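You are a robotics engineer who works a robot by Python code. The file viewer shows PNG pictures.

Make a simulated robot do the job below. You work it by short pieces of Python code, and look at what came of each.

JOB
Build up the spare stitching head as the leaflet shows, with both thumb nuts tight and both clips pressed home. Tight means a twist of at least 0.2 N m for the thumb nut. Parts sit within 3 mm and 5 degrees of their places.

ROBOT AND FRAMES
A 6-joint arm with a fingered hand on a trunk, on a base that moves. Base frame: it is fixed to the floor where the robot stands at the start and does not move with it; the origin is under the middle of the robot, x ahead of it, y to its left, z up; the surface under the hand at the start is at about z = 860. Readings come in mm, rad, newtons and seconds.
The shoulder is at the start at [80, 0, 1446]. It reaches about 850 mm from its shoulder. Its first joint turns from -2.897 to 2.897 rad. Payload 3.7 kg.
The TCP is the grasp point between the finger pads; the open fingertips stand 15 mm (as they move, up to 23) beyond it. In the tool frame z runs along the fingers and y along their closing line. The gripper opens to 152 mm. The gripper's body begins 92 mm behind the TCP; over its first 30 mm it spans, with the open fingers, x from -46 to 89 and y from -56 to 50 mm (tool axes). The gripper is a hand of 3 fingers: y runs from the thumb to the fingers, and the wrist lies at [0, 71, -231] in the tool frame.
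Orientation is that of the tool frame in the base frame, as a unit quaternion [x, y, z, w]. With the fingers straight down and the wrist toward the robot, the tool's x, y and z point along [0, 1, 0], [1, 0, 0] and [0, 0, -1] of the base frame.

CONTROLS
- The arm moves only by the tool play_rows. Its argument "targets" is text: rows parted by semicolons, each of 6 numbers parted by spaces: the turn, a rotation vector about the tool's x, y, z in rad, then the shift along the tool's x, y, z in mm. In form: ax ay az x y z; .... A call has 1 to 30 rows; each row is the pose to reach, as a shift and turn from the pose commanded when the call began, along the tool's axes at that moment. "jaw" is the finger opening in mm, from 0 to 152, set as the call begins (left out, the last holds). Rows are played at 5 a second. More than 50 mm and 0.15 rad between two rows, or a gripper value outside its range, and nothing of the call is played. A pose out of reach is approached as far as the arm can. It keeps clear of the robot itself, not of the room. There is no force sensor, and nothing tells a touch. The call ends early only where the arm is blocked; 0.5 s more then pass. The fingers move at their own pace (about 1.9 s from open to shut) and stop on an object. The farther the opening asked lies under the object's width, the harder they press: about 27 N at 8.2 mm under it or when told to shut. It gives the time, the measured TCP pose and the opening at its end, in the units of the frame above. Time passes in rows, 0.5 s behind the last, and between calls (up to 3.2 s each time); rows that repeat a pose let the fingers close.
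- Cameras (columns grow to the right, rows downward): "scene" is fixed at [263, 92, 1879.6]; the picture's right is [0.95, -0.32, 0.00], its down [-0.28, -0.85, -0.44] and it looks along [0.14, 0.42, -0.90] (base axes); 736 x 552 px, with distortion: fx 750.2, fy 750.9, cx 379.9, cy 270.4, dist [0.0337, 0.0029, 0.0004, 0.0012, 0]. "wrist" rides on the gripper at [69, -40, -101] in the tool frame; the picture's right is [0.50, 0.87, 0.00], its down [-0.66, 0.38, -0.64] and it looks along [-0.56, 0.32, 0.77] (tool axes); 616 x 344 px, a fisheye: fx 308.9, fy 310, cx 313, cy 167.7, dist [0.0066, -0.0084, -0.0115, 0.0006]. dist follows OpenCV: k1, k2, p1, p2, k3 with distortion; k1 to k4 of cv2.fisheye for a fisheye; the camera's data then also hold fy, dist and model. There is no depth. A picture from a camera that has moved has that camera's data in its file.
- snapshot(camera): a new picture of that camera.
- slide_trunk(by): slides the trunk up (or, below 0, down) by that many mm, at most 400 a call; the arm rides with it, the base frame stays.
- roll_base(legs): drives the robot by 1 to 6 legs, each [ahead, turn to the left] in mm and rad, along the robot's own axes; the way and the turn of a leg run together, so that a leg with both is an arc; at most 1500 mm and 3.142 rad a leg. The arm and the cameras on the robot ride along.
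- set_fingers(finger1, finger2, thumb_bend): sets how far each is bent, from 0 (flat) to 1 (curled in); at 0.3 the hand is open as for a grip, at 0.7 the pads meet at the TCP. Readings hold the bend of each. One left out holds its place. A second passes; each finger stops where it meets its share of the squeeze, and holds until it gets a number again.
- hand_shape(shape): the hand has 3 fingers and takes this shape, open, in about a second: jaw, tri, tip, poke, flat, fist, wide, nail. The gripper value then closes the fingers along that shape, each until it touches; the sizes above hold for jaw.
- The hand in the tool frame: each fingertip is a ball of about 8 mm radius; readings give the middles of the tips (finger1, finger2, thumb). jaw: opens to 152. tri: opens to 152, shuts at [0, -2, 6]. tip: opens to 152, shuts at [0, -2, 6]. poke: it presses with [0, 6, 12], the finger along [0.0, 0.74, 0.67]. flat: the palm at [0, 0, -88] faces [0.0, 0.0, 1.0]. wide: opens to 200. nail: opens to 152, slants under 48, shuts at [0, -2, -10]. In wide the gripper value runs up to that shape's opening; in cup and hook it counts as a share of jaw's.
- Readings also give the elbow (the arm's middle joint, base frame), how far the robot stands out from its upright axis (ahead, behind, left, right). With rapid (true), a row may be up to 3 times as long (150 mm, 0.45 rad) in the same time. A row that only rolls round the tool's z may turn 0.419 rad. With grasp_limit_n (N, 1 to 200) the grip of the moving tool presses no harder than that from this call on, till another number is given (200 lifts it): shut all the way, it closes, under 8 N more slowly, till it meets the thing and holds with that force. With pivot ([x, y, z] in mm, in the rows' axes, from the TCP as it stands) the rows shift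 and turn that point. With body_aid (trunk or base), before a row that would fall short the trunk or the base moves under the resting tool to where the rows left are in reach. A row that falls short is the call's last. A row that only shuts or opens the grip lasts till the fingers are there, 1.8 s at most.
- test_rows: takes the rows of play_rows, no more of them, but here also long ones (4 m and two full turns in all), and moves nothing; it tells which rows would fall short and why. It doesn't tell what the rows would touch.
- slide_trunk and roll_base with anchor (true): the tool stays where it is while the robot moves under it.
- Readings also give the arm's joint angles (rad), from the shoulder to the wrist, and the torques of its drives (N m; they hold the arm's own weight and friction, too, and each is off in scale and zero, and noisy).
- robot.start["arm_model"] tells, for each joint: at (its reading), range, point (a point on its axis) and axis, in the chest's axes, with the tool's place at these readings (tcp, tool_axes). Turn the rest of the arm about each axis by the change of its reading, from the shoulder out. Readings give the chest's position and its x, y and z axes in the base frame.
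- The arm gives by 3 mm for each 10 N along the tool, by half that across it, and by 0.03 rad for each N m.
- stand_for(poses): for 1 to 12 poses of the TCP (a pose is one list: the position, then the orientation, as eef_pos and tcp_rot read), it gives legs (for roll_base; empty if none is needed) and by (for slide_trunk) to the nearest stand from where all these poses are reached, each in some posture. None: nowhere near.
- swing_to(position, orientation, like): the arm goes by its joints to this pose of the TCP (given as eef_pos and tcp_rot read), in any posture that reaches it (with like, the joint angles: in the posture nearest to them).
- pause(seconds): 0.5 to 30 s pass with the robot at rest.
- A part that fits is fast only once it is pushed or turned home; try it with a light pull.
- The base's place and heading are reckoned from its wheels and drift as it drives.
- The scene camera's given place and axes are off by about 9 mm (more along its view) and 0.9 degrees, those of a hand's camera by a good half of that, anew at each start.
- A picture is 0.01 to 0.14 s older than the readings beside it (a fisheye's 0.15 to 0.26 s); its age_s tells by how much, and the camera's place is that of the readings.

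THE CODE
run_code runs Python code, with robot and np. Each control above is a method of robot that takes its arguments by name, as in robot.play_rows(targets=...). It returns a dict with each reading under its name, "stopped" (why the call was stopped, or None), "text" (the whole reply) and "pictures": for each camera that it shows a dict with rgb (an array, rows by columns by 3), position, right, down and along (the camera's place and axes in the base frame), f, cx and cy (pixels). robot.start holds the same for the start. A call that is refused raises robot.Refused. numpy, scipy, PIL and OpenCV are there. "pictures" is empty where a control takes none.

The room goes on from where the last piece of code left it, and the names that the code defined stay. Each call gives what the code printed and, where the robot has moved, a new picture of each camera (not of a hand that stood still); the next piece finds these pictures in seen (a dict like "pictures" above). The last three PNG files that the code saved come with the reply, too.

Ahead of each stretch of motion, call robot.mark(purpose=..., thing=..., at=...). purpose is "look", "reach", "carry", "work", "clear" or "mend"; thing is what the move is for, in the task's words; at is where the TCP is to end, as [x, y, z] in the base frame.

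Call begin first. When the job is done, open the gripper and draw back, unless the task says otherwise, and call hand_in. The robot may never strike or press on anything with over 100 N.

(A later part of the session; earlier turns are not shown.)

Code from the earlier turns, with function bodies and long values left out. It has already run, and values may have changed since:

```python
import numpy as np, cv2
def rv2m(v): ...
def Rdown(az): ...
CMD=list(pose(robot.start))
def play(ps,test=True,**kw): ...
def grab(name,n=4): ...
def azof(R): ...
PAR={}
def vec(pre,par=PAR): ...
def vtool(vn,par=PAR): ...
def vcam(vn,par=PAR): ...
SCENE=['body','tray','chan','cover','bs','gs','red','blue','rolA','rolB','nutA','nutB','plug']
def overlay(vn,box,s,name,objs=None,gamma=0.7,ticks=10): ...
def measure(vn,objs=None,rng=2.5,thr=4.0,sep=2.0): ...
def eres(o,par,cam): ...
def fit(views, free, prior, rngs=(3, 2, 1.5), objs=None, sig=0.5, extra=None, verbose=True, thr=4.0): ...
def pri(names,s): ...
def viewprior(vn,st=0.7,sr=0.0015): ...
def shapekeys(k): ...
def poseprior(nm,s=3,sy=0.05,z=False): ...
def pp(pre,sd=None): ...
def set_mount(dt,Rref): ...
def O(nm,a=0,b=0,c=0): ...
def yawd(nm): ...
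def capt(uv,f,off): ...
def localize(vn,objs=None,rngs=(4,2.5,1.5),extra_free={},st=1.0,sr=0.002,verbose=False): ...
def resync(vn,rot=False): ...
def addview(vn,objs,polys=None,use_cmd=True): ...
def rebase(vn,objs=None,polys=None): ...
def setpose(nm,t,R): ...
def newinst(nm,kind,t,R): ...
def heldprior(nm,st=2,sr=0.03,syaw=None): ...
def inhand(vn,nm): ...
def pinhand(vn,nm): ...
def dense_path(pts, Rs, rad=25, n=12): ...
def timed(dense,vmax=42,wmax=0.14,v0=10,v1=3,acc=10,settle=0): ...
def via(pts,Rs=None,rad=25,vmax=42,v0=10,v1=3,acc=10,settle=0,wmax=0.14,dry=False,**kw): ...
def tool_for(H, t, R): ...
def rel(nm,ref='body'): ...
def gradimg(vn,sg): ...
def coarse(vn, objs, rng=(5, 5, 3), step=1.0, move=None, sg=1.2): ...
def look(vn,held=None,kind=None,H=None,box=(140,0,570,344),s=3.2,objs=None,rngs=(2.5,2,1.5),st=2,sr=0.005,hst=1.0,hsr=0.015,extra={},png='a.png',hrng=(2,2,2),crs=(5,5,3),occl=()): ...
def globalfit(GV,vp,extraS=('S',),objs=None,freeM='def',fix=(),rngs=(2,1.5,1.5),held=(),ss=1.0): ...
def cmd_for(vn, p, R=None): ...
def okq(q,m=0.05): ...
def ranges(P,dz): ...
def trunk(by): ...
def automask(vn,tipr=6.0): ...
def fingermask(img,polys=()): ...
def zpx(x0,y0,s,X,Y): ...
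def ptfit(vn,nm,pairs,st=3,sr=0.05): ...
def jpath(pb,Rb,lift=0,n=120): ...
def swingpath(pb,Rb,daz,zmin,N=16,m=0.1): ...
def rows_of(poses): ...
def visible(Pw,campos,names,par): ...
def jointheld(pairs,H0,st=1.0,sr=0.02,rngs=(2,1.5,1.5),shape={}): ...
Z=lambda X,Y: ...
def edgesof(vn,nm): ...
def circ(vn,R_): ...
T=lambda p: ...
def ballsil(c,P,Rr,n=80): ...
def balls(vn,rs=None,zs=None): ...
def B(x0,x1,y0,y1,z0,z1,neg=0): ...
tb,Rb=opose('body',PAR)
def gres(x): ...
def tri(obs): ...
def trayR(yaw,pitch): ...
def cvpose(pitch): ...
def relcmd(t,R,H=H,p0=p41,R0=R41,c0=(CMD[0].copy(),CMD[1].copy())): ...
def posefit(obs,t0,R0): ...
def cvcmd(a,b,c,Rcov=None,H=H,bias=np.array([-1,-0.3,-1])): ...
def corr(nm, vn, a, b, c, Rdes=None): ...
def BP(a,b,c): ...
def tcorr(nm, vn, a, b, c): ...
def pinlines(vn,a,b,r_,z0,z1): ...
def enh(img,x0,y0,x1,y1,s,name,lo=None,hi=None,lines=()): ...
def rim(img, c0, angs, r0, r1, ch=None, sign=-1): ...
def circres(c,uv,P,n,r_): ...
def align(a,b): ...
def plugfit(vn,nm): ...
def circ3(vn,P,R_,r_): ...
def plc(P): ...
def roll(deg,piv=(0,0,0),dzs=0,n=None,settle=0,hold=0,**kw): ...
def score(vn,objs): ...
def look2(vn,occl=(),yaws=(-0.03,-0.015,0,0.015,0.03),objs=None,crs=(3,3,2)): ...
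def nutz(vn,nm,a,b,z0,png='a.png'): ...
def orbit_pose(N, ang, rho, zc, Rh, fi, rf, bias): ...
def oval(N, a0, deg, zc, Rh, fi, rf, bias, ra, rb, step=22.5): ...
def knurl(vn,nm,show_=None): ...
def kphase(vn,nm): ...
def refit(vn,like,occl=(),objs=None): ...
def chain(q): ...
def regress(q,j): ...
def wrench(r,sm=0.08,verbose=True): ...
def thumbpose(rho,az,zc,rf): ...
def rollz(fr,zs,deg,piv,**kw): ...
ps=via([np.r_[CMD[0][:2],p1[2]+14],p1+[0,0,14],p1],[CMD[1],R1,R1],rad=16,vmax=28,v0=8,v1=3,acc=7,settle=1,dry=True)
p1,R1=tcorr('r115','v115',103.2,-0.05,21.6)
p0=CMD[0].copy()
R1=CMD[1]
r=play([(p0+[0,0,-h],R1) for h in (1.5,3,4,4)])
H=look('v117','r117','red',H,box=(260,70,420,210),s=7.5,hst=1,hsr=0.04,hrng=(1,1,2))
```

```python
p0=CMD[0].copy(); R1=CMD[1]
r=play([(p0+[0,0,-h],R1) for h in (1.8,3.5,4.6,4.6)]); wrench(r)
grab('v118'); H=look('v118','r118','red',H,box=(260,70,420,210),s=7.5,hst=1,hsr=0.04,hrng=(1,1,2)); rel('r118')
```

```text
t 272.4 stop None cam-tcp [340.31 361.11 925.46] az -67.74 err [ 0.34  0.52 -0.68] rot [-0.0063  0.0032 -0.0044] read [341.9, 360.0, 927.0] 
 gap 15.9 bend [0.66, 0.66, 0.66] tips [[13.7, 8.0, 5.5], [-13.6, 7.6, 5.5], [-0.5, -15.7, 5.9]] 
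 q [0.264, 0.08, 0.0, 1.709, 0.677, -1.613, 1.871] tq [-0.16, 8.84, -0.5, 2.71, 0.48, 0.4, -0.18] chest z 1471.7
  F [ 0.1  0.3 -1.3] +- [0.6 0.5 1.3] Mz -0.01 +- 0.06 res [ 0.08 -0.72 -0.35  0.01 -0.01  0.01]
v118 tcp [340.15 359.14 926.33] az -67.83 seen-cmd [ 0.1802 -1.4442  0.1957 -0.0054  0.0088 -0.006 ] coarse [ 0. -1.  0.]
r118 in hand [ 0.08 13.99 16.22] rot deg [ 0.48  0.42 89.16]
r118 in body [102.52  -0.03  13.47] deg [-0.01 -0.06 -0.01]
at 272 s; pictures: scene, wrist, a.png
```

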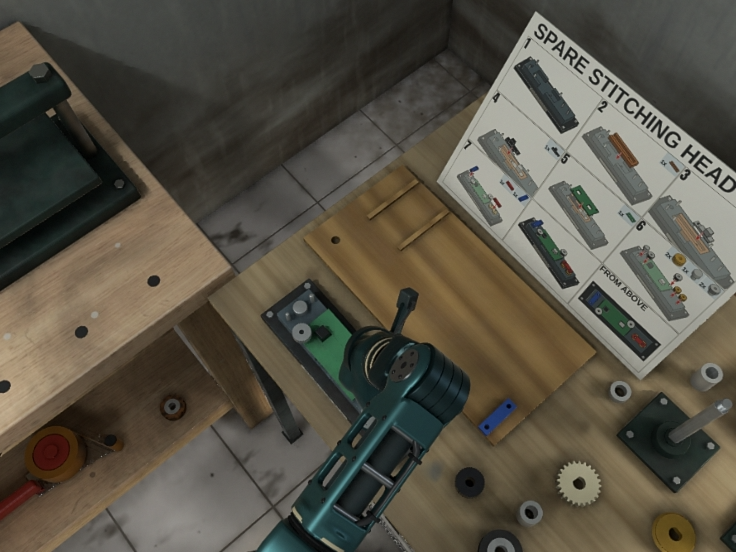

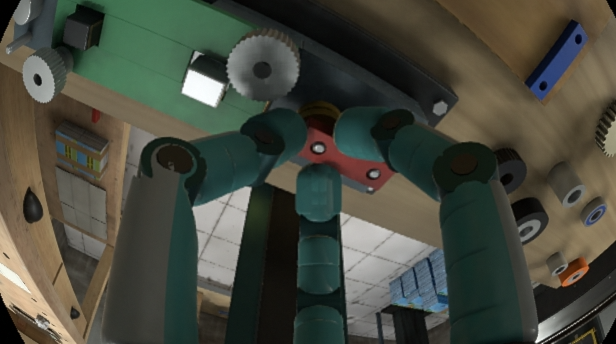

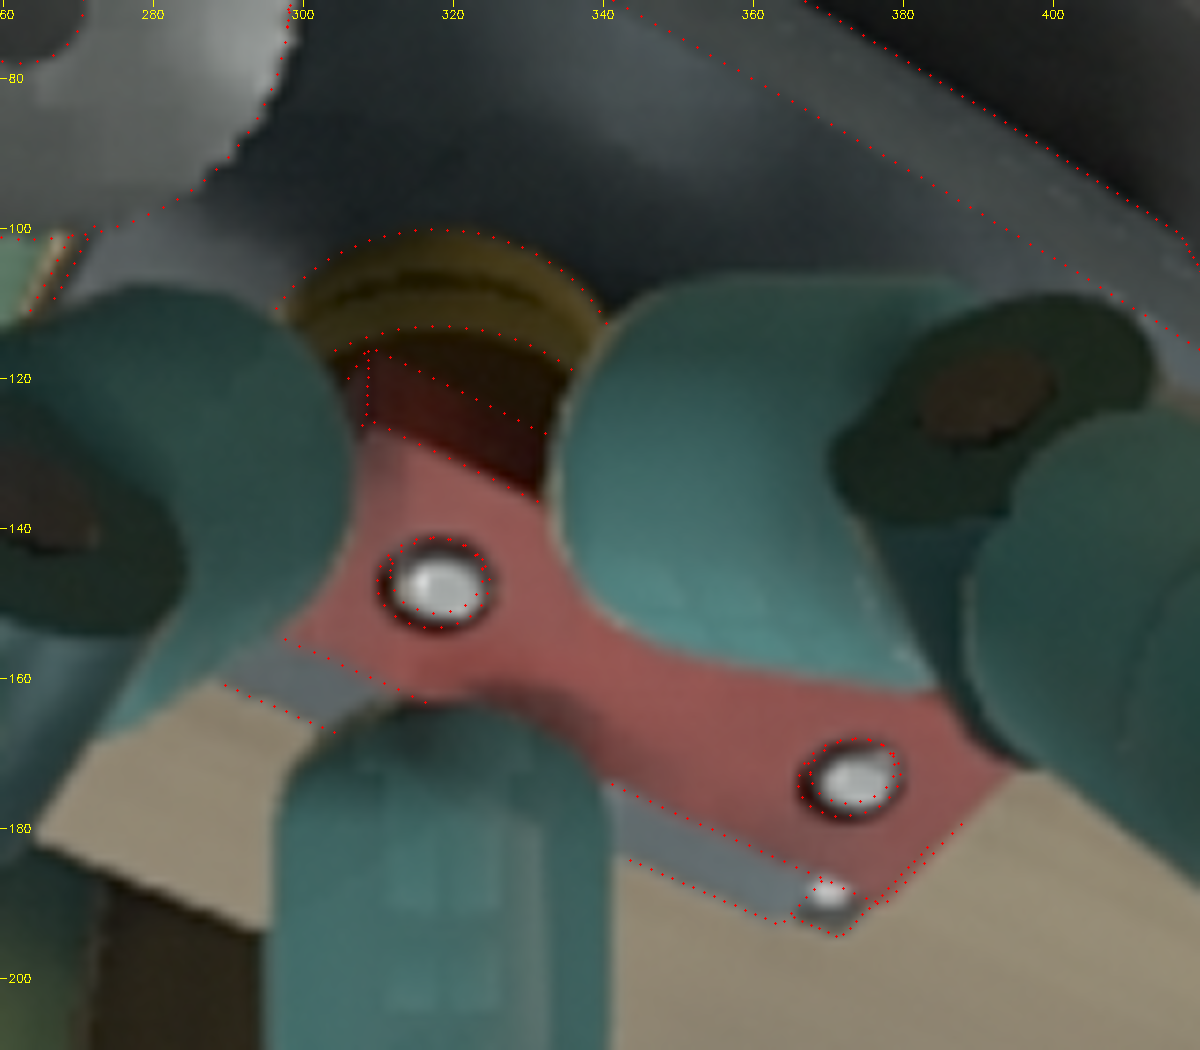

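```python
p0=CMD[0].copy(); R1=CMD[1]
robot.mark(purpose='work',thing='red clip (press home)',at=[float(x) for x in p0-[0,0,5]])
r=play([(p0+[0,0,-h],R1) for h in (1,2.5,4,5,5)],jaw=0,grasp_limit_n=12); wrench(r)
grab('v119'); H=look('v119','r119','red',H,box=(260,70,420,210),s=7.5,hst=1.5,hsr=0.04,hrng=(1,1,2)); rel('r119')
```

```text
t 273.9 stop None cam-tcp [340.29 360.59 925.21] az -67.47 err [0.32 0.01 4.07] rot [-0.0021 -0.0025  0.0004] read [342.2, 360.4, 926.5] 
 gap 16.2 bend [0.67, 0.67, 0.66] tips [[13.5, 7.2, 5.7], [-13.2, 7.5, 5.9], [0.2, -14.2, 5.4]] 
 q [0.264, 0.08, 0.0, 1.703, 0.679, -1.607, 1.861] tq [-0.24, 6.18, -0.36, 0.36, 0.03, 0.4, -0.31] chest z 1471.9
  F [  1.1   0.7 -10.3] +- [0.6 0.5 1.3] Mz 0.06 +- 0.06 res [-0.   -3.35 -2.68 -0.45 -0.01 -0.12]
v119 tcp [340.38 359.48 925.17] az -67.56 seen-cmd [ 0.4075 -1.1033  4.0294 -0.0002  0.0037 -0.0012] coarse [ 0. -1.  3.]
r119 in hand [-0.01 14.55 14.9 ] rot deg [-0.62  0.91 88.99]
r119 in body [102.81   0.4   13.58] deg [-0.02 -0.9   0.43]
at 274 s; pictures: scene, wrist, a.png
```

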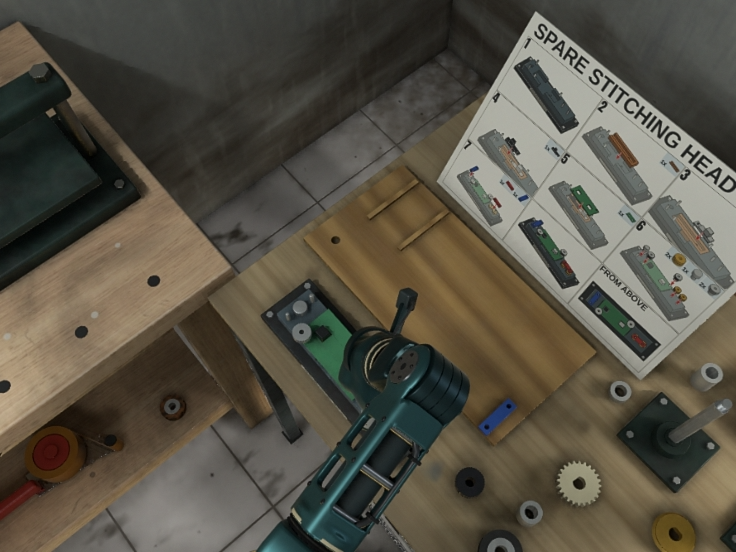

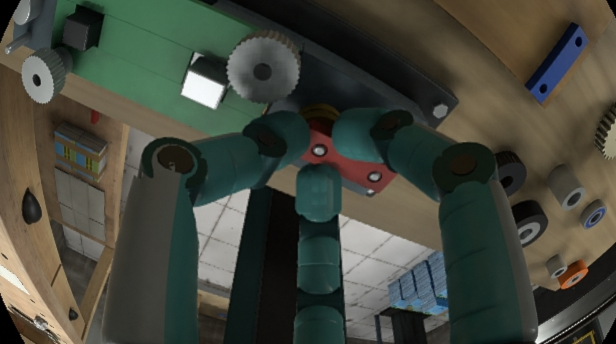

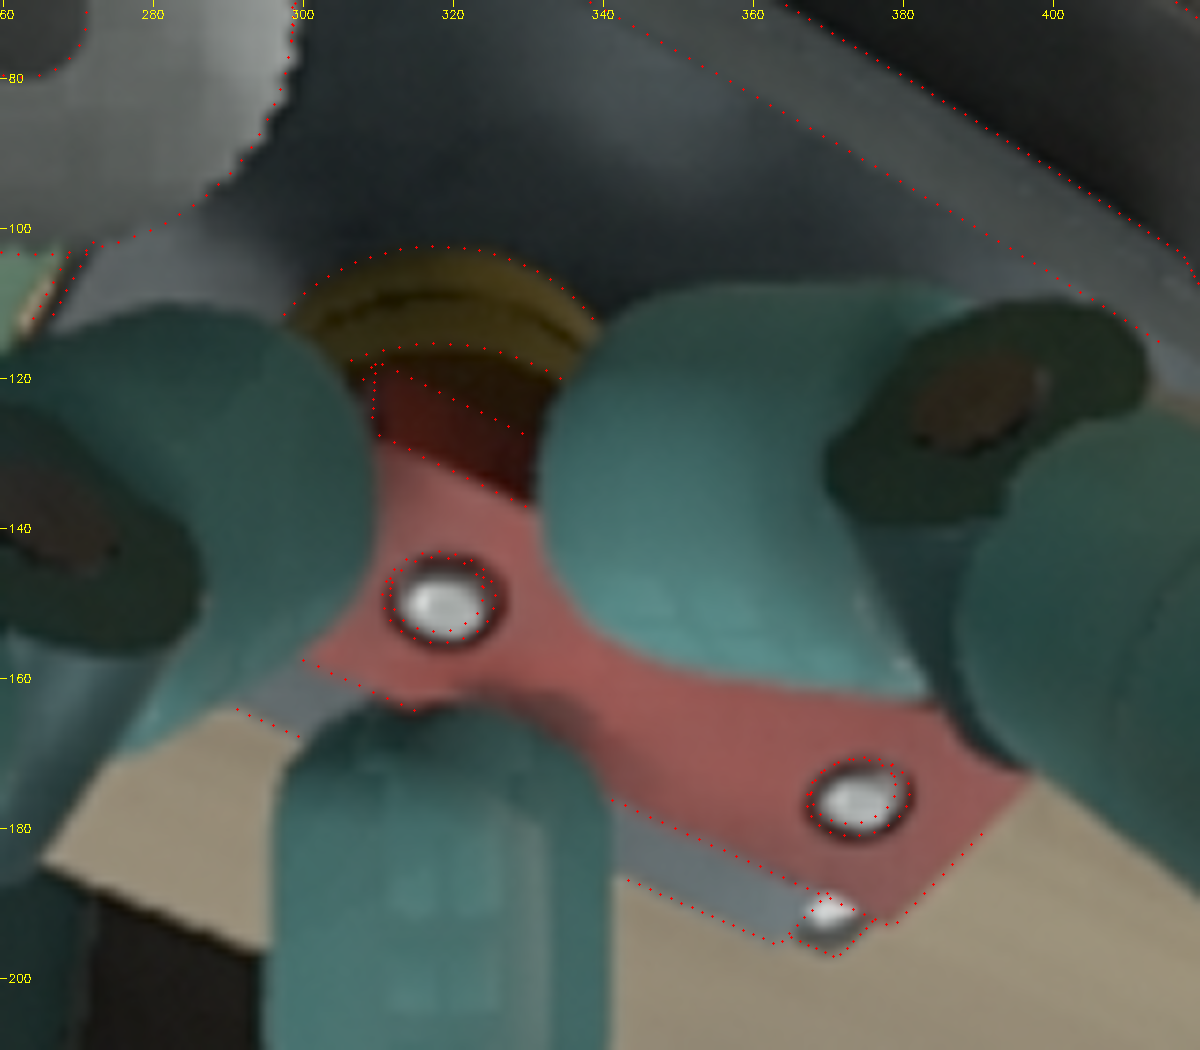

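```python
p0=CMD[0].copy(); R1=CMD[1]
r=play([(p0+[0,0,-h],R1) for h in (1.5,3.5,5,6,6)],jaw=0,grasp_limit_n=20); wrench(r)
grab('v120'); H=look('v120','r120','red',H,box=(260,70,420,210),s=7.5,hst=1.5,hsr=0.04,hrng=(1,1,2),crs=(3,3,10),st=6,sr=0.015); rel('r120')
```

```text
t 275.4 stop None cam-tcp [340.83 362.23 923.52] az -67.39 err [0.86 1.65 8.38] rot [ 0.0038 -0.007   0.0018] read [340.9, 360.5, 924.4] 
 gap 17.2 bend [0.67, 0.67, 0.66] tips [[13.4, 6.8, 5.0], [-13.2, 7.5, 5.1], [0.1, -13.7, 3.3]] 
 q [0.262, 0.08, 0.0, 1.696, 0.682, -1.597, 1.854] tq [0.45, 2.77, -0.36, -2.65, -0.77, 0.27, -0.41] chest z 1472.0
  F [  1.6  -0.1 -20.8] +- [0.6 0.5 1.3] Mz 0.11 +- 0.06 res [ 0.69 -6.74 -5.67 -1.25 -0.14 -0.22]
v120 tcp [340.09 360.45 923.76] az -67.54 seen-cmd [ 0.1177 -0.1356  8.618   0.0045 -0.0001 -0.001 ] coarse [0. 0. 9.]
r120 in hand [-0.01 15.14 13.19] rot deg [-1.88  1.15 88.27]
r120 in body [102.36   0.6   13.84] deg [-0.37 -1.69  1.16]
at 275 s; pictures: scene, wrist, a.png
```

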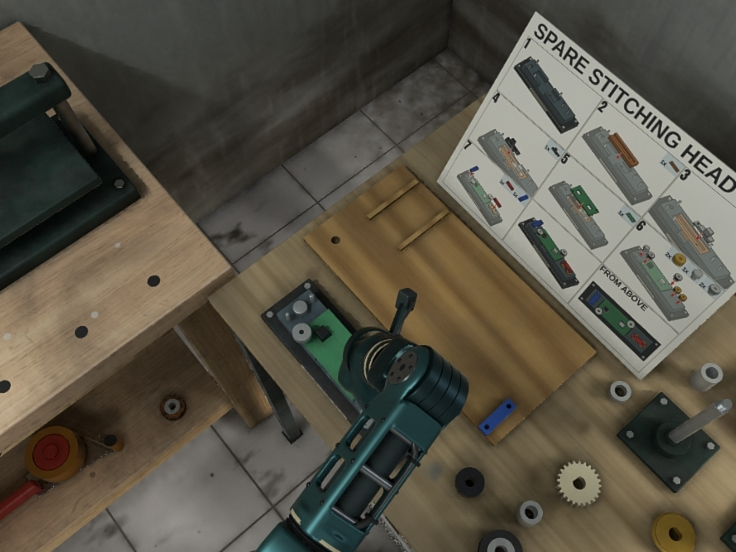

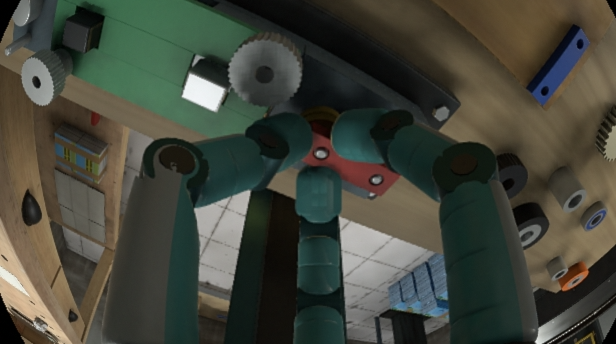

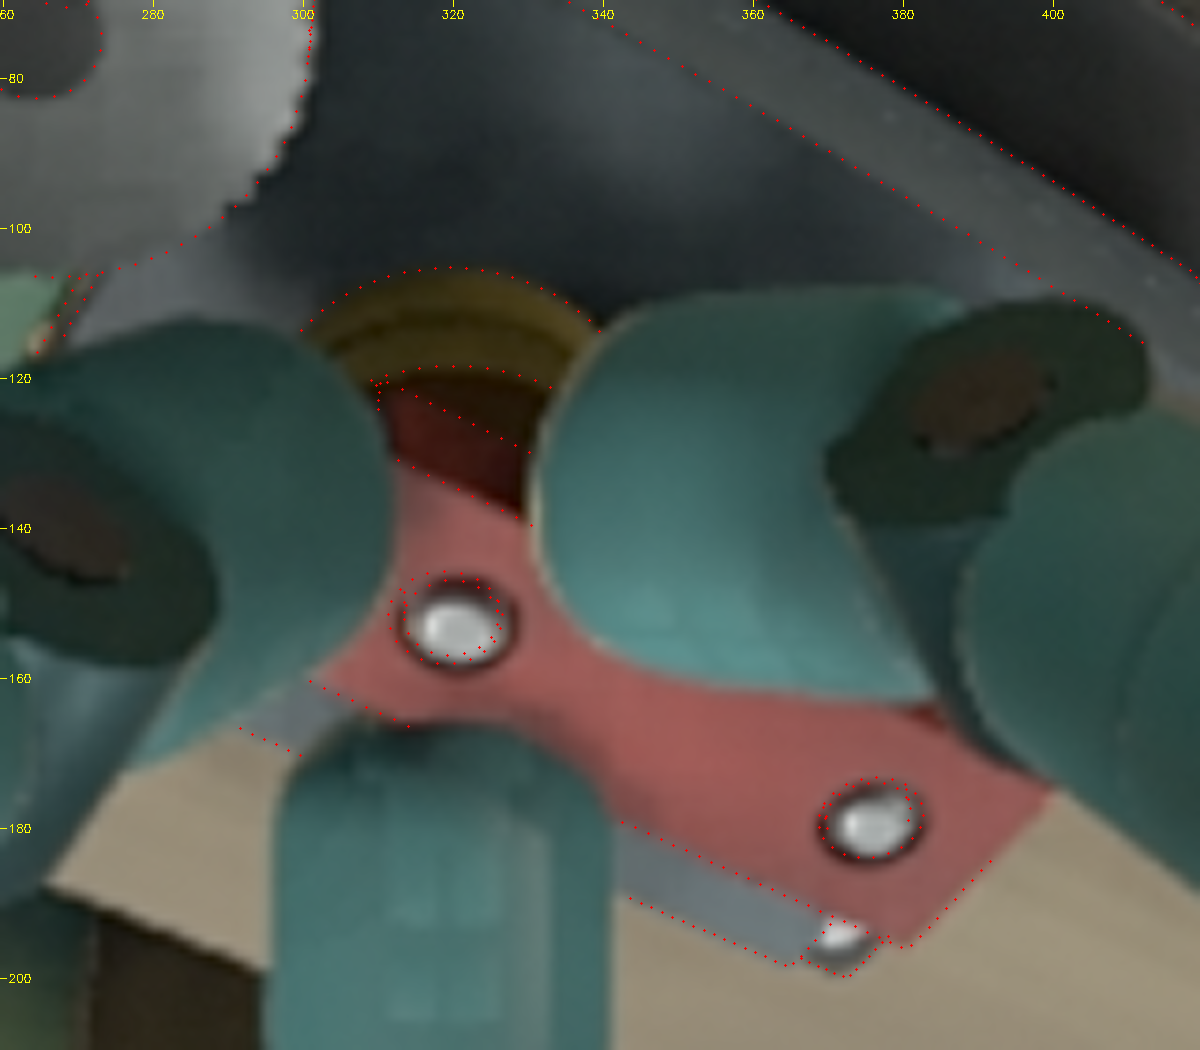

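```python
p0=CMD[0].copy(); R1=CMD[1]
r=play([(p0+[0,0,h],R1) for h in (3,7,10.5,12.3,12.3)]); wrench(r)
grab('v121'); H=look('v121','r121','red',(np.array([0,14.4,15.2]),inhand('v118','r118')[1]),box=(260,70,420,210),s=7.5,hst=1.5,hsr=0.04,hrng=(1,1,2),crs=(3,3,4)); rel('r121')
```

```text
t 276.6 stop None cam-tcp [340.8  361.48 927.11] az -67.34 err [ 0.83  0.89 -0.33] rot [-0.0012  0.0008  0.0027] read [342.3, 360.0, 927.8] 
 gap 15.6 bend [0.68, 0.67, 0.67] tips [[12.6, 7.1, 5.1], [-13.3, 6.5, 4.9], [0.4, -8.8, 2.0]] 
 q [0.265, 0.079, 0.0, 1.717, 0.681, -1.618, 1.866] tq [0.03, 7.91, -0.45, 1.99, 0.17, -0.02, 0.02] chest z 1471.6
  F [-2.  -0.3 -2.1] +- [0.6 0.5 1.3] Mz -0.07 +- 0.06 res [ 0.27 -1.59 -1.03 -0.31 -0.44  0.21]
v121 tcp [340.37 359.75 927.25] az -67.53 seen-cmd [ 0.401  -0.8275 -0.1923 -0.0005  0.0051 -0.0007] coarse [ 0. -1.  0.]
r121 in hand [ 0.49 13.94 16.05] rot deg [ 0.39 -0.03 88.6 ]
r121 in body [101.94   1.    14.5 ] deg [-0.05  0.35  0.85]
at 277 s; pictures: scene, wrist, a.png
```

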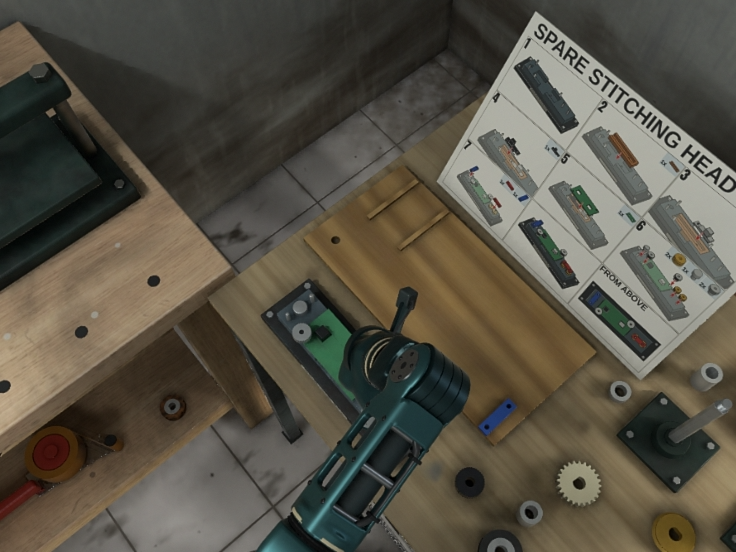

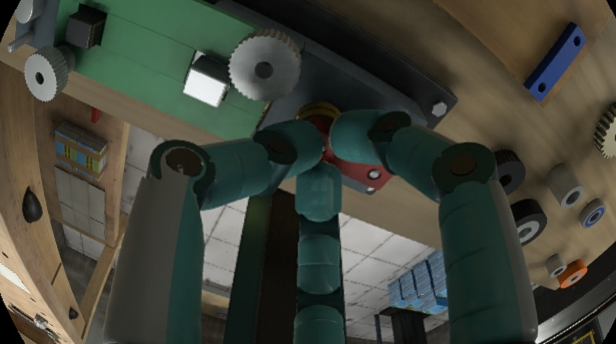

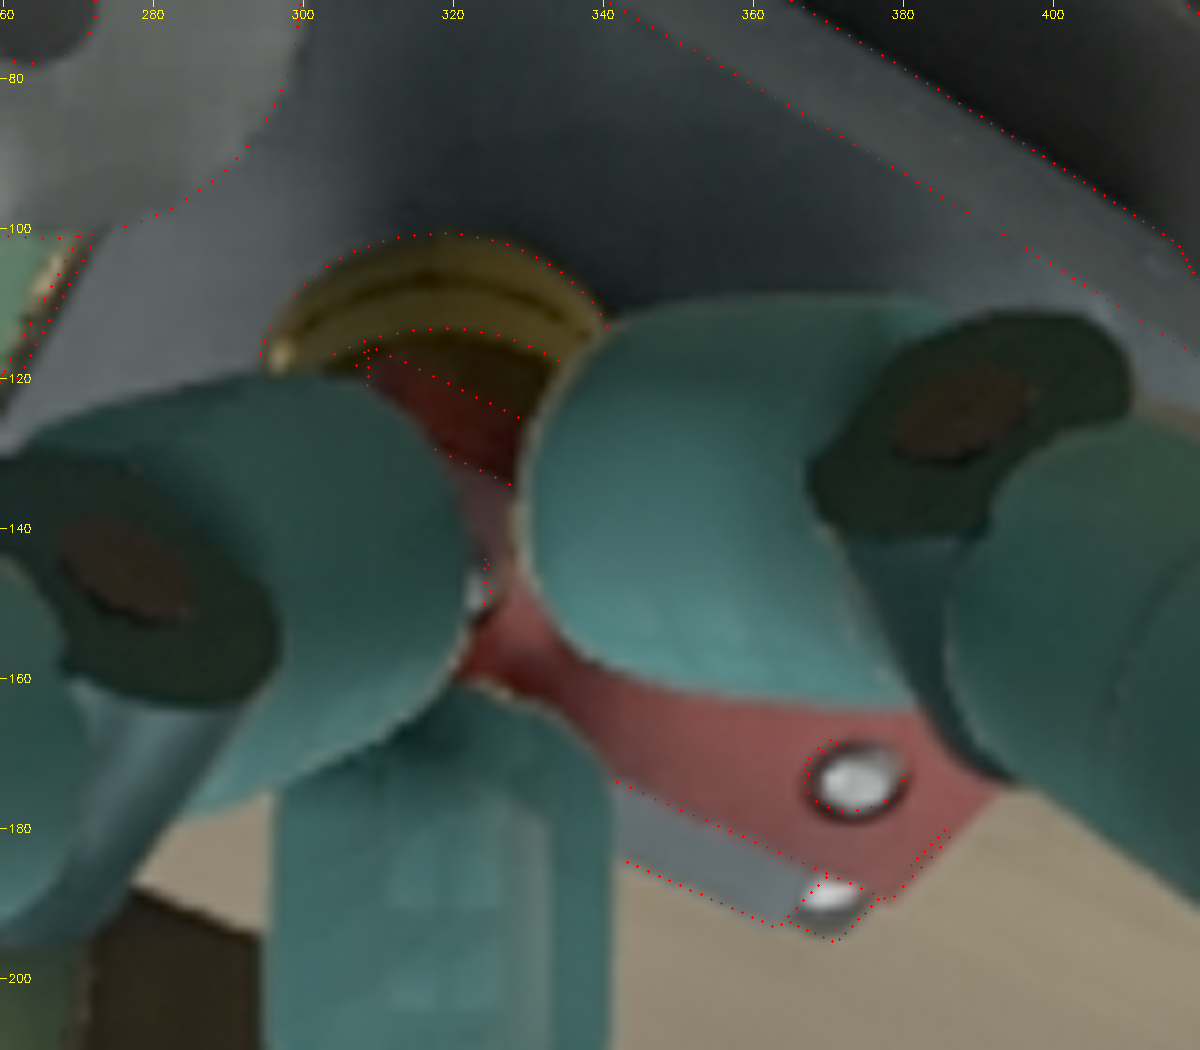

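```python
R1=CMD[1]; p0=CMD[0].copy(); p1=p0+Rb@np.array([2.5,0,-5.6])
robot.mark(purpose='work',thing='red clip (try it with a light pull)',at=[float(x) for x in p1])
r=play([(p0,R1),(p0,R1),(p0+(p1-p0)*0.55,R1),(p1,R1),(p1,R1)],jaw=31,grasp_limit_n=8); wrench(r)
def clipz(vn,nm,kind,a,b,z0,R0,png='a.png',box=(260,70,420,210),s=7.5,free=False):
    newinst(nm,kind,BP(a,b,z0),R0); look2(vn,occl=[nm],yaws=(-0.015,0,0.015),crs=(3,3,3))
    coarse(vn,[nm],(0,0,2),0.25,nm)
    pr={**pri(['@%s.x'%nm,'@%s.y'%nm],0.05),**pri(['@%s.z'%nm],2),**pri(['@%s.yaw'%nm],0.005),**pri(['@%s.rx'%nm,'@%s.ry'%nm],0.02)}
    fit([vn],list(pr),pr,rngs=(2,1.5,1.5),objs=[nm],verbose=False); rel(nm); print('  in hand',inhand(vn,nm)[0].round(2))
    if png: overlay(vn,box,s,png,ticks=20)
grab('v122'); clipz('v122','r122','red',103.2,-0.05,12.6,Rb)
for b_ in balls('v122'): print((Rb.T@(b_-tb)).round(1))
```

```text
t 278.6 stop None cam-tcp [341.68 359.42 921.39] az -67.43 err [ 0.74  1.14 -0.45] rot [-0.0014 -0.      0.0011] read [341.7, 357.5, 921.0] 
 gap 30.7 bend [0.62, 0.62, 0.62] tips [[21.9, 11.9, 6.0], [-21.3, 11.9, 6.2], [0.3, -24.4, 6.2]] 
 q [0.272, 0.077, 0.0, 1.695, 0.681, -1.606, 1.845] tq [-0.62, 8.81, -0.38, 2.74, 0.44, 0.45, -0.21] chest z 1471.6
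  F [ 0.4  0.4 -2. ] +- [0.6 0.5 1.3] Mz -0.00 +- 0.06 res [-0.38 -0.67 -0.3  -0.04  0.05 -0.02]
v122 tcp [341.36 356.67 921.74] az -67.50 seen-cmd [ 0.4152 -1.6103 -0.0961 -0.002   0.0057 -0.0003] score 709
r122 in body [103.25  -0.    13.03] deg [-0.72  0.1  -0.15]
  in hand [-0.25 12.01 12.05]
[105.1  23.8  19.2]
[104.4 -22.9  19.3]
[64.5  0.6 19.2]
at 279 s; pictures: scene, wrist, a.png
```

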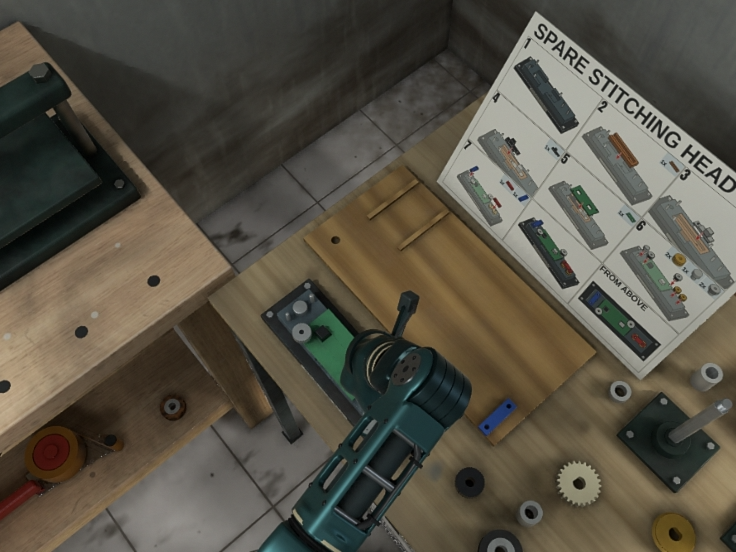

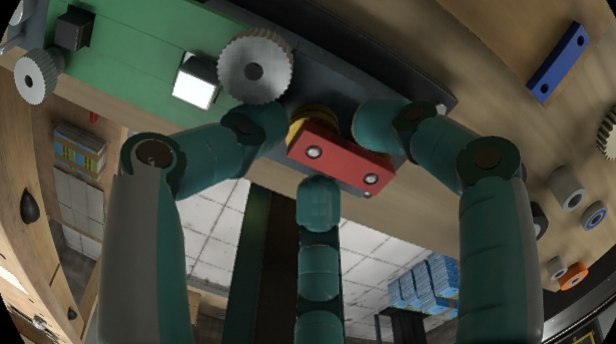

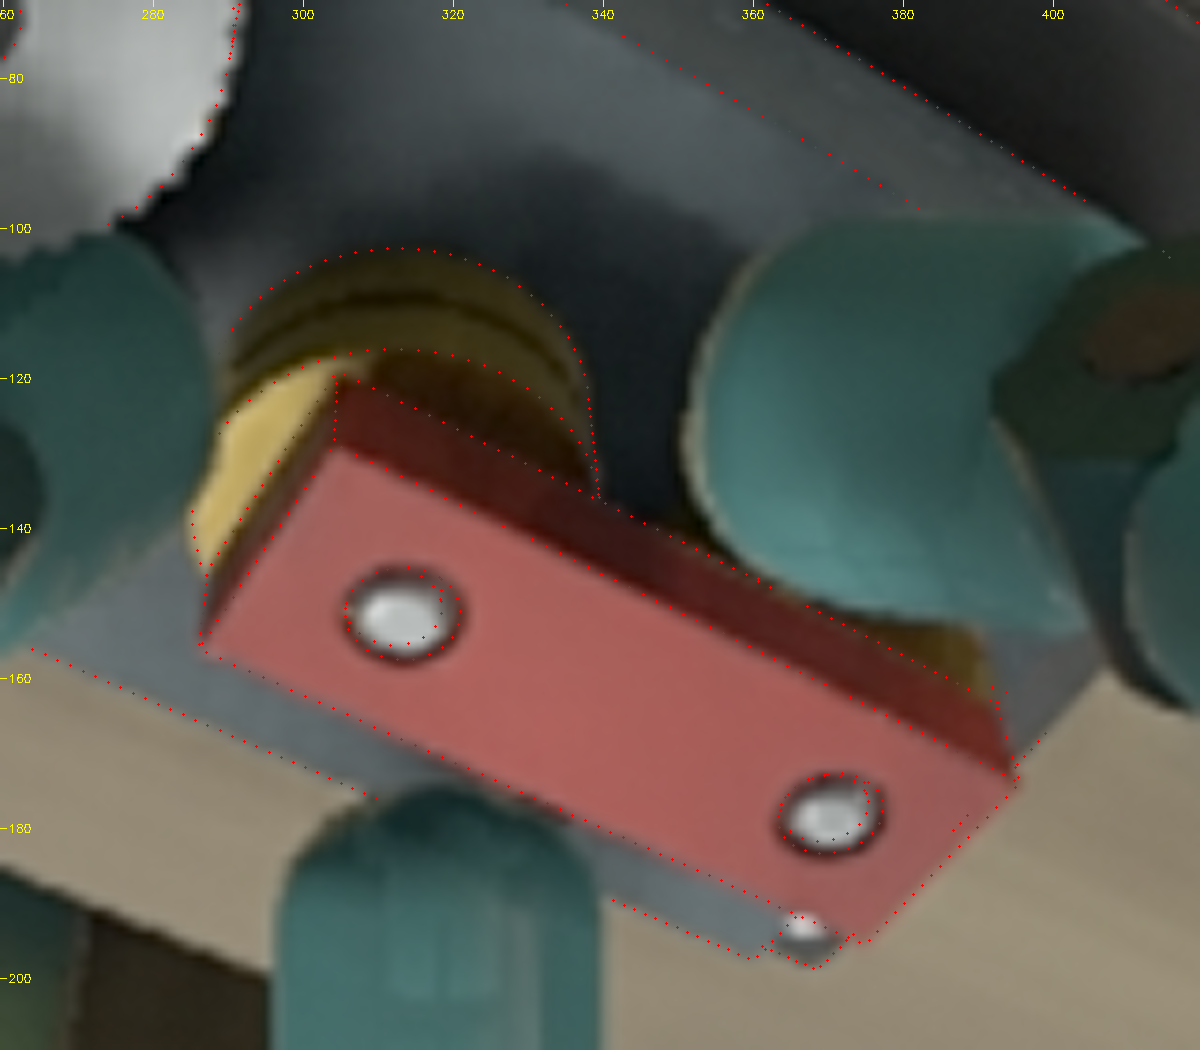

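```python
R1=CMD[1]; p0=CMD[0].copy()
r=play([(p0,R1)]*3+[(p0+[0,0,h],R1) for h in (1.2,2.5,2.5)],jaw=0,grasp_limit_n=10); wrench(r)
grab('v123'); clipz('v123','r123','red',103.2,-0.05,13.5,Rb)
```

```text
t 280.7 stop None cam-tcp [341.45 358.47 924.36] az -67.35 err [0.51 0.19 0.02] rot [-0.0023 -0.0019  0.0024] read [341.3, 358.5, 925.4] 
 gap 16.5 bend [0.66, 0.66, 0.65] tips [[13.9, 8.5, 6.2], [-14.2, 8.5, 5.7], [-0.6, -15.8, 6.3]] 
 q [0.269, 0.077, 0.0, 1.705, 0.681, -1.611, 1.855] tq [-0.31, 9.72, -0.43, 2.68, 0.35, 0.28, -0.14] chest z 1472.2
  F [-0.5 -0.3 -0.4] +- [0.6 0.5 1.3] Mz -0.01 +- 0.06 res [-0.07  0.24 -0.36 -0.13 -0.13  0.05]
v123 tcp [340.94 357.77 923.69] az -67.54 seen-cmd [-0.0082 -0.5124 -0.6478 -0.0014  0.0053 -0.001 ] score 697
r123 in body [103.31   0.04  16.37] deg [-0.95 -0.89  0.17]
  in hand [-0.23 13.25 10.64]
at 281 s; pictures: scene, wrist, a.png
```

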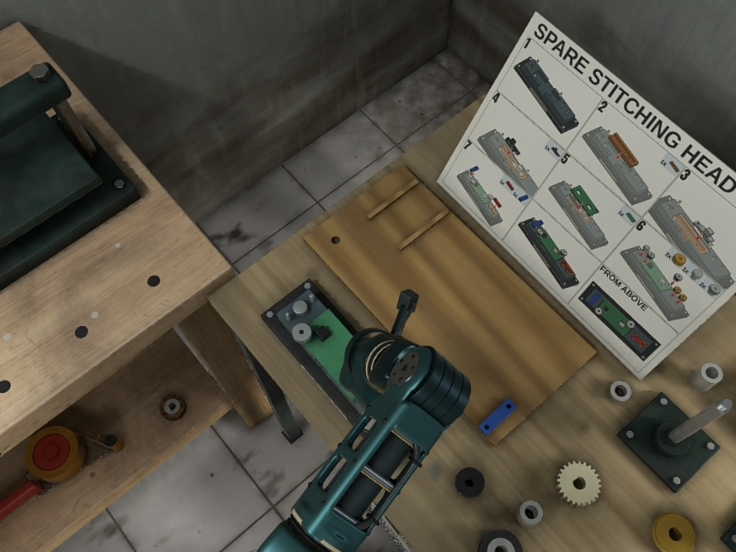

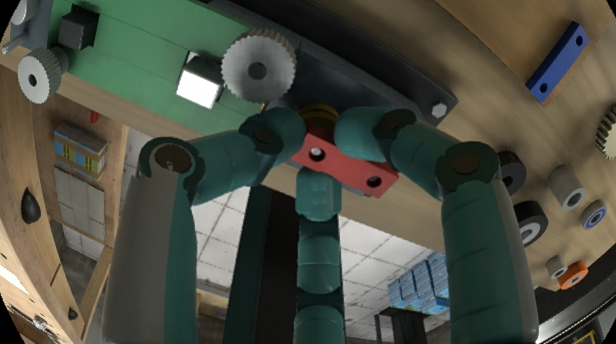

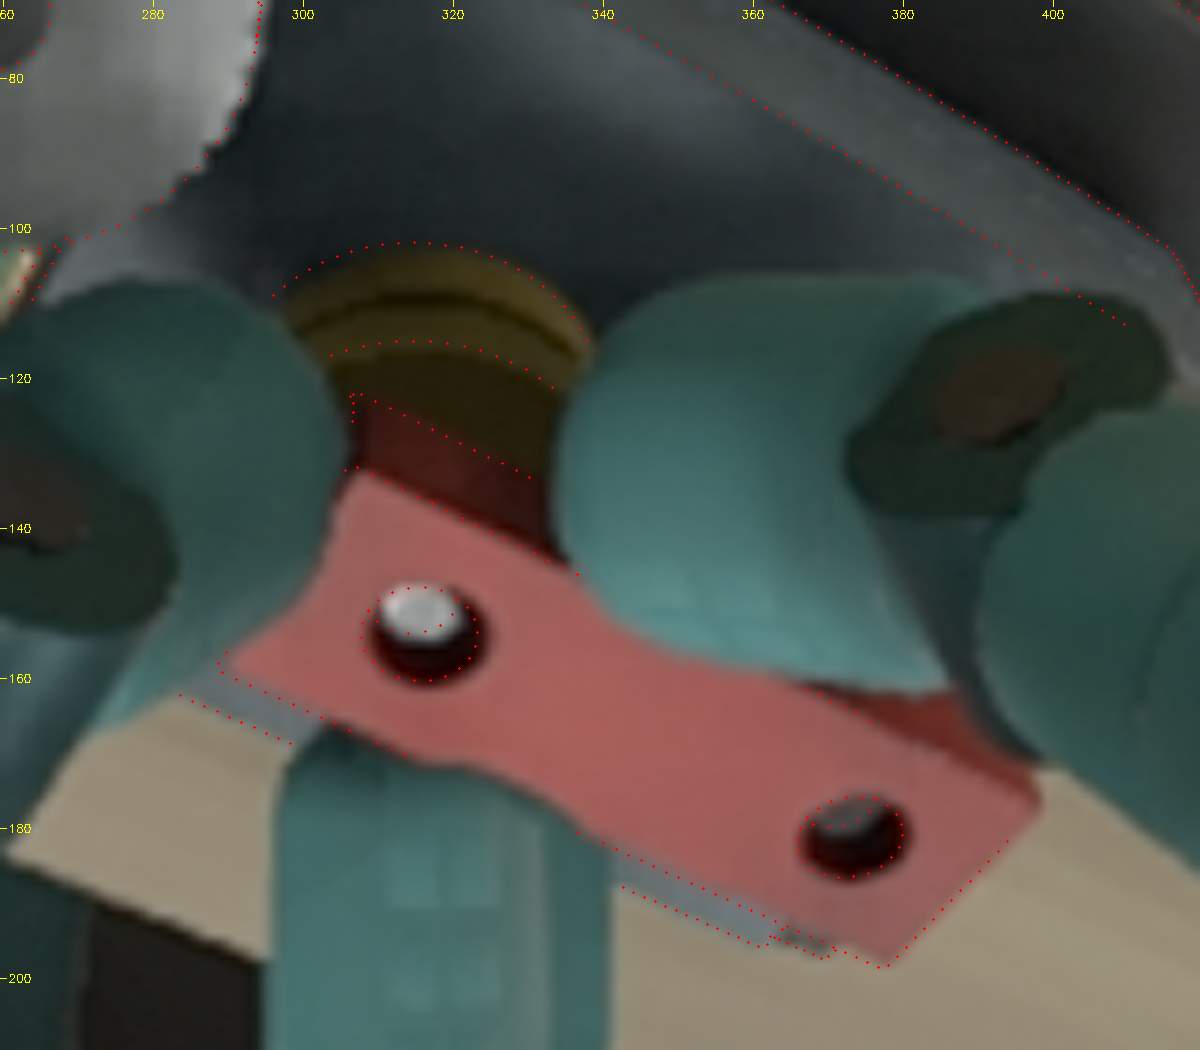

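```python
R1=CMD[1]; p0=CMD[0].copy()
r=play([(p0+[0,0,-1.5],R1),(p0+[0,0,-2.7],R1)])
Rp=Rdown(293.0); bias=np.array([0.3,-1.2,0]); Pc=BP(103.2+3.0,0,20.6+16)-bias
robot.mark(purpose='work',thing='red clip (press home)',at=[float(x) for x in Pc-[0,0,4]])
p0=CMD[0].copy()
r=play([(p0,R1),(p0+[0,0,3],R1),(p0+[0,0,10],R1),(p0+(Pc-p0)*[0.4,0.4,0]+[0,0,16],Rp)],jaw=29)
r=play([(Pc+[0,0,4.5],Rp),(Pc+[0,0,4],Rp),(Pc+[0,0,2.5],Rp),(Pc+[0,0,1],Rp)],jaw=0,grasp_limit_n=15); wrench(r)
grab('v124'); clipz('v124','r124','red',103.2,-0.05,13.0,Rb)
for b_ in balls('v124'): print((Rb.T@(b_-tb)).round(1))
```

```text
t 281.3 stop None cam-tcp [342.01 359.15 921.65] az -67.38 err [1.06 0.87 0.01] rot [-0.0038  0.0002  0.0019] read [341.3, 359.1, 923.0] 
 gap 16.8 bend [0.66, 0.66, 0.65] tips [[13.9, 8.5, 6.2], [-14.2, 8.5, 5.7], [-0.6, -15.8, 6.3]] 
 q [0.269, 0.079, 0.0, 1.696, 0.681, -1.606, 1.85] tq [-0.16, 9.14, -0.37, 2.78, 0.43, 0.49, -0.25] chest z 1472.2
t 283.3 stop None cam-tcp [345.17 353.3  937.23] az -66.99 err [ 2.    0.76 -0.41] rot [-0.0019 -0.002   0.0002] read [343.7, 352.5, 938.2] 
 gap 28.1 bend [0.62, 0.62, 0.63] tips [[19.5, 11.5, 6.0], [-19.5, 11.0, 5.6], [0.1, -21.8, 5.6]] 
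 q [0.291, 0.079, 0.0, 1.754, 0.689, -1.667, 1.864] tq [-0.35, 9.82, -0.39, 2.53, 0.49, 0.35, -0.17] chest z 1472.1
t 284.6 stop None cam-tcp [347.79 344.43 934.28] az -66.85 err [1.27 0.49 0.01] rot [-0.0025 -0.0017  0.0026] read [347.9, 343.9, 934.4] 
 gap 0.0 bend [0.69, 0.7, 0.7] tips [[7.9, 4.7, 7.7], [-7.1, 3.6, 7.5], [-0.2, -7.9, 7.0]] 
 q [0.318, 0.075, 0.0, 1.747, 0.693, -1.676, 1.836] tq [-0.39, 8.8, -0.51, 2.7, 0.4, 0.33, -0.15] chest z 1472.2
  F [-0.3  0.1 -1.1] +- [0.6 0.5 1.3] Mz -0.02 +- 0.06 res [-0.15 -0.58 -0.27 -0.08 -0.07  0.04]
v124 tcp [347.31 343.03 933.64] az -67.10 seen-cmd [ 0.7878 -0.9147 -0.6256 -0.0008  0.0049 -0.0018] score 614
r124 in body [103.16  -0.06  11.31] deg [ 0.82 -1.89  0.33]
  in hand [-0.5  -2.94 25.67]
[111.9  10.5  29.5]
[111.2  -8.4  29.8]
[95.9  0.5 30.3]
at 285 s; pictures: scene, wrist, a.png
```

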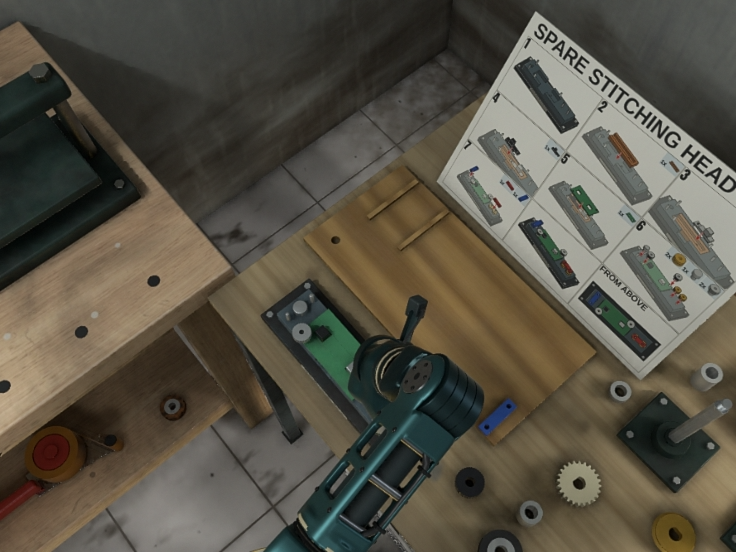

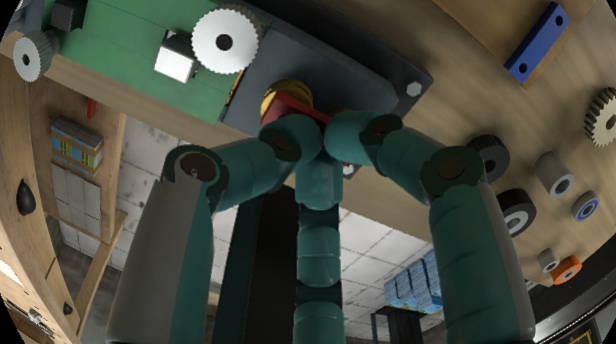

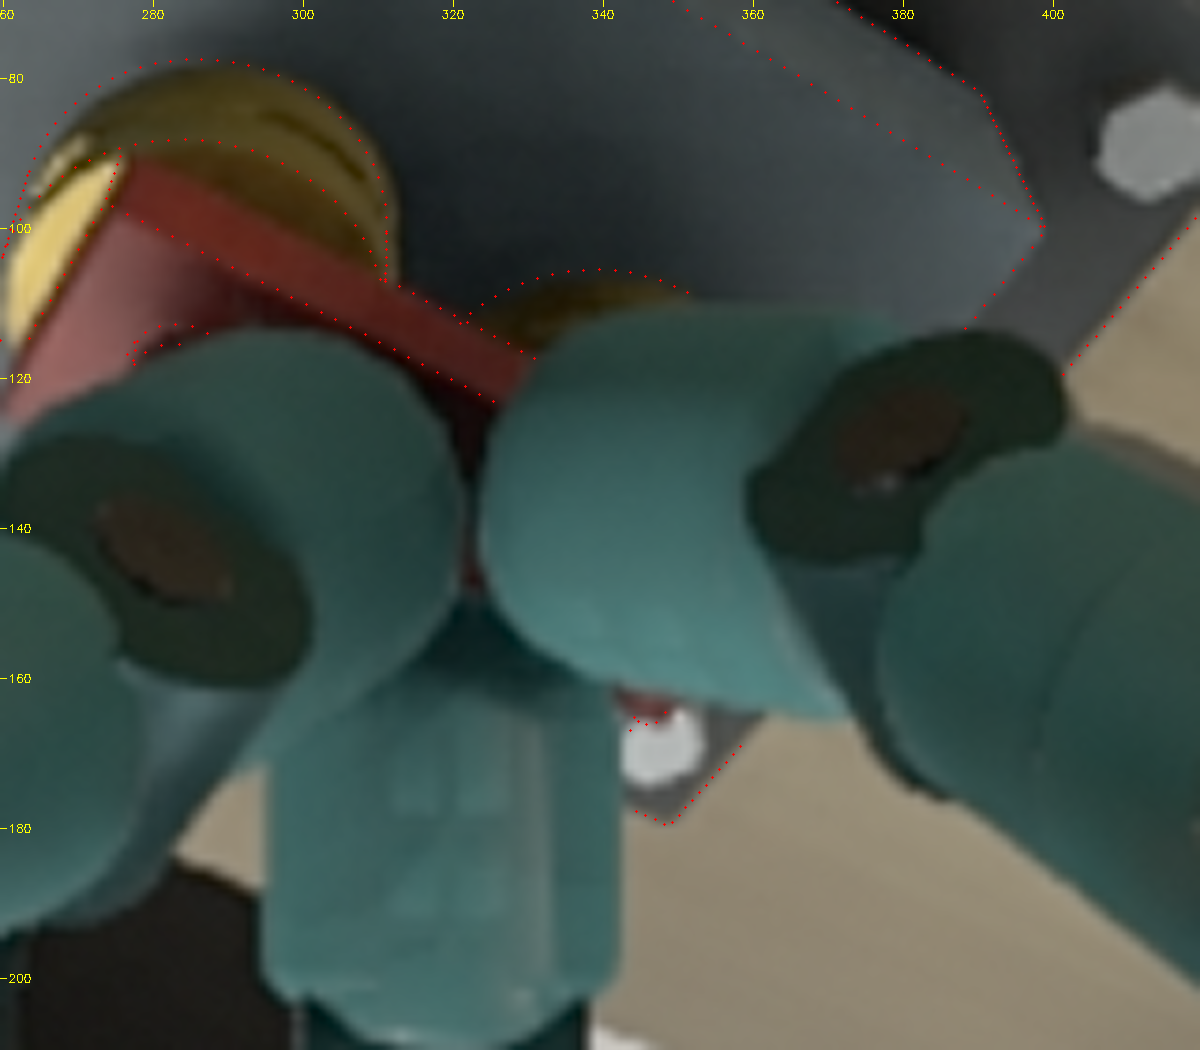

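```python
R1=CMD[1]; p0=CMD[0]+Rb@np.array([0,-0.7,0])
r=play([(p0+[0,0,-h],R1) for h in (2,5,8.5,12,15,17,17)]); wrench(r)
grab('v125'); addview('v125',SCENE+['r122']); PAR['#v125.c']=12
print(coarse('v125',SCENE,(4,4,5))); pr=pri(['#v125.%s'%k for k in 'abc'],3); pr.update(pri(['#v125.%s'%k for k in 'def'],0.02))
fit(['v125'],list(pr),pr,rngs=(4,3,2,1.5),objs=SCENE,verbose=False); print(vec('#v125').round(3),vtool('v125')[0],score('v125',SCENE))
overlay('v125',(240,60,400,200),7.5,'a.png',ticks=20)
```

```text
t 286.1 stop None cam-tcp [346.49 345.09 932.23] az -66.90 err [ 0.62  1.42 14.96] rot [ 0.0115 -0.0071  0.0018] read [346.0, 342.4, 933.9] 
 gap 0.0 bend [0.71, 0.71, 0.7] tips [[6.3, 4.1, 5.6], [-6.3, 3.5, 6.3], [-0.4, -6.6, 5.9]] 
 q [0.321, 0.075, 0.0, 1.733, 0.698, -1.662, 1.822] tq [-0.24, -1.73, -0.42, -7.11, -1.34, 0.59, -0.74] chest z 1472.1
  F [  5.3   1.8 -38.9] +- [0.6 0.5 1.3] Mz 0.25 +- 0.06 res [ -0.   -11.09 -10.06  -1.83   0.19  -0.55]
[ 0. -1.  4.]
[ 0.444 -1.407 16.217  0.011 -0.001 -0.001] [346.31842273 342.26273516 933.48323149] 614.9388075397057
at 286 s; pictures: scene, wrist, a.png
```

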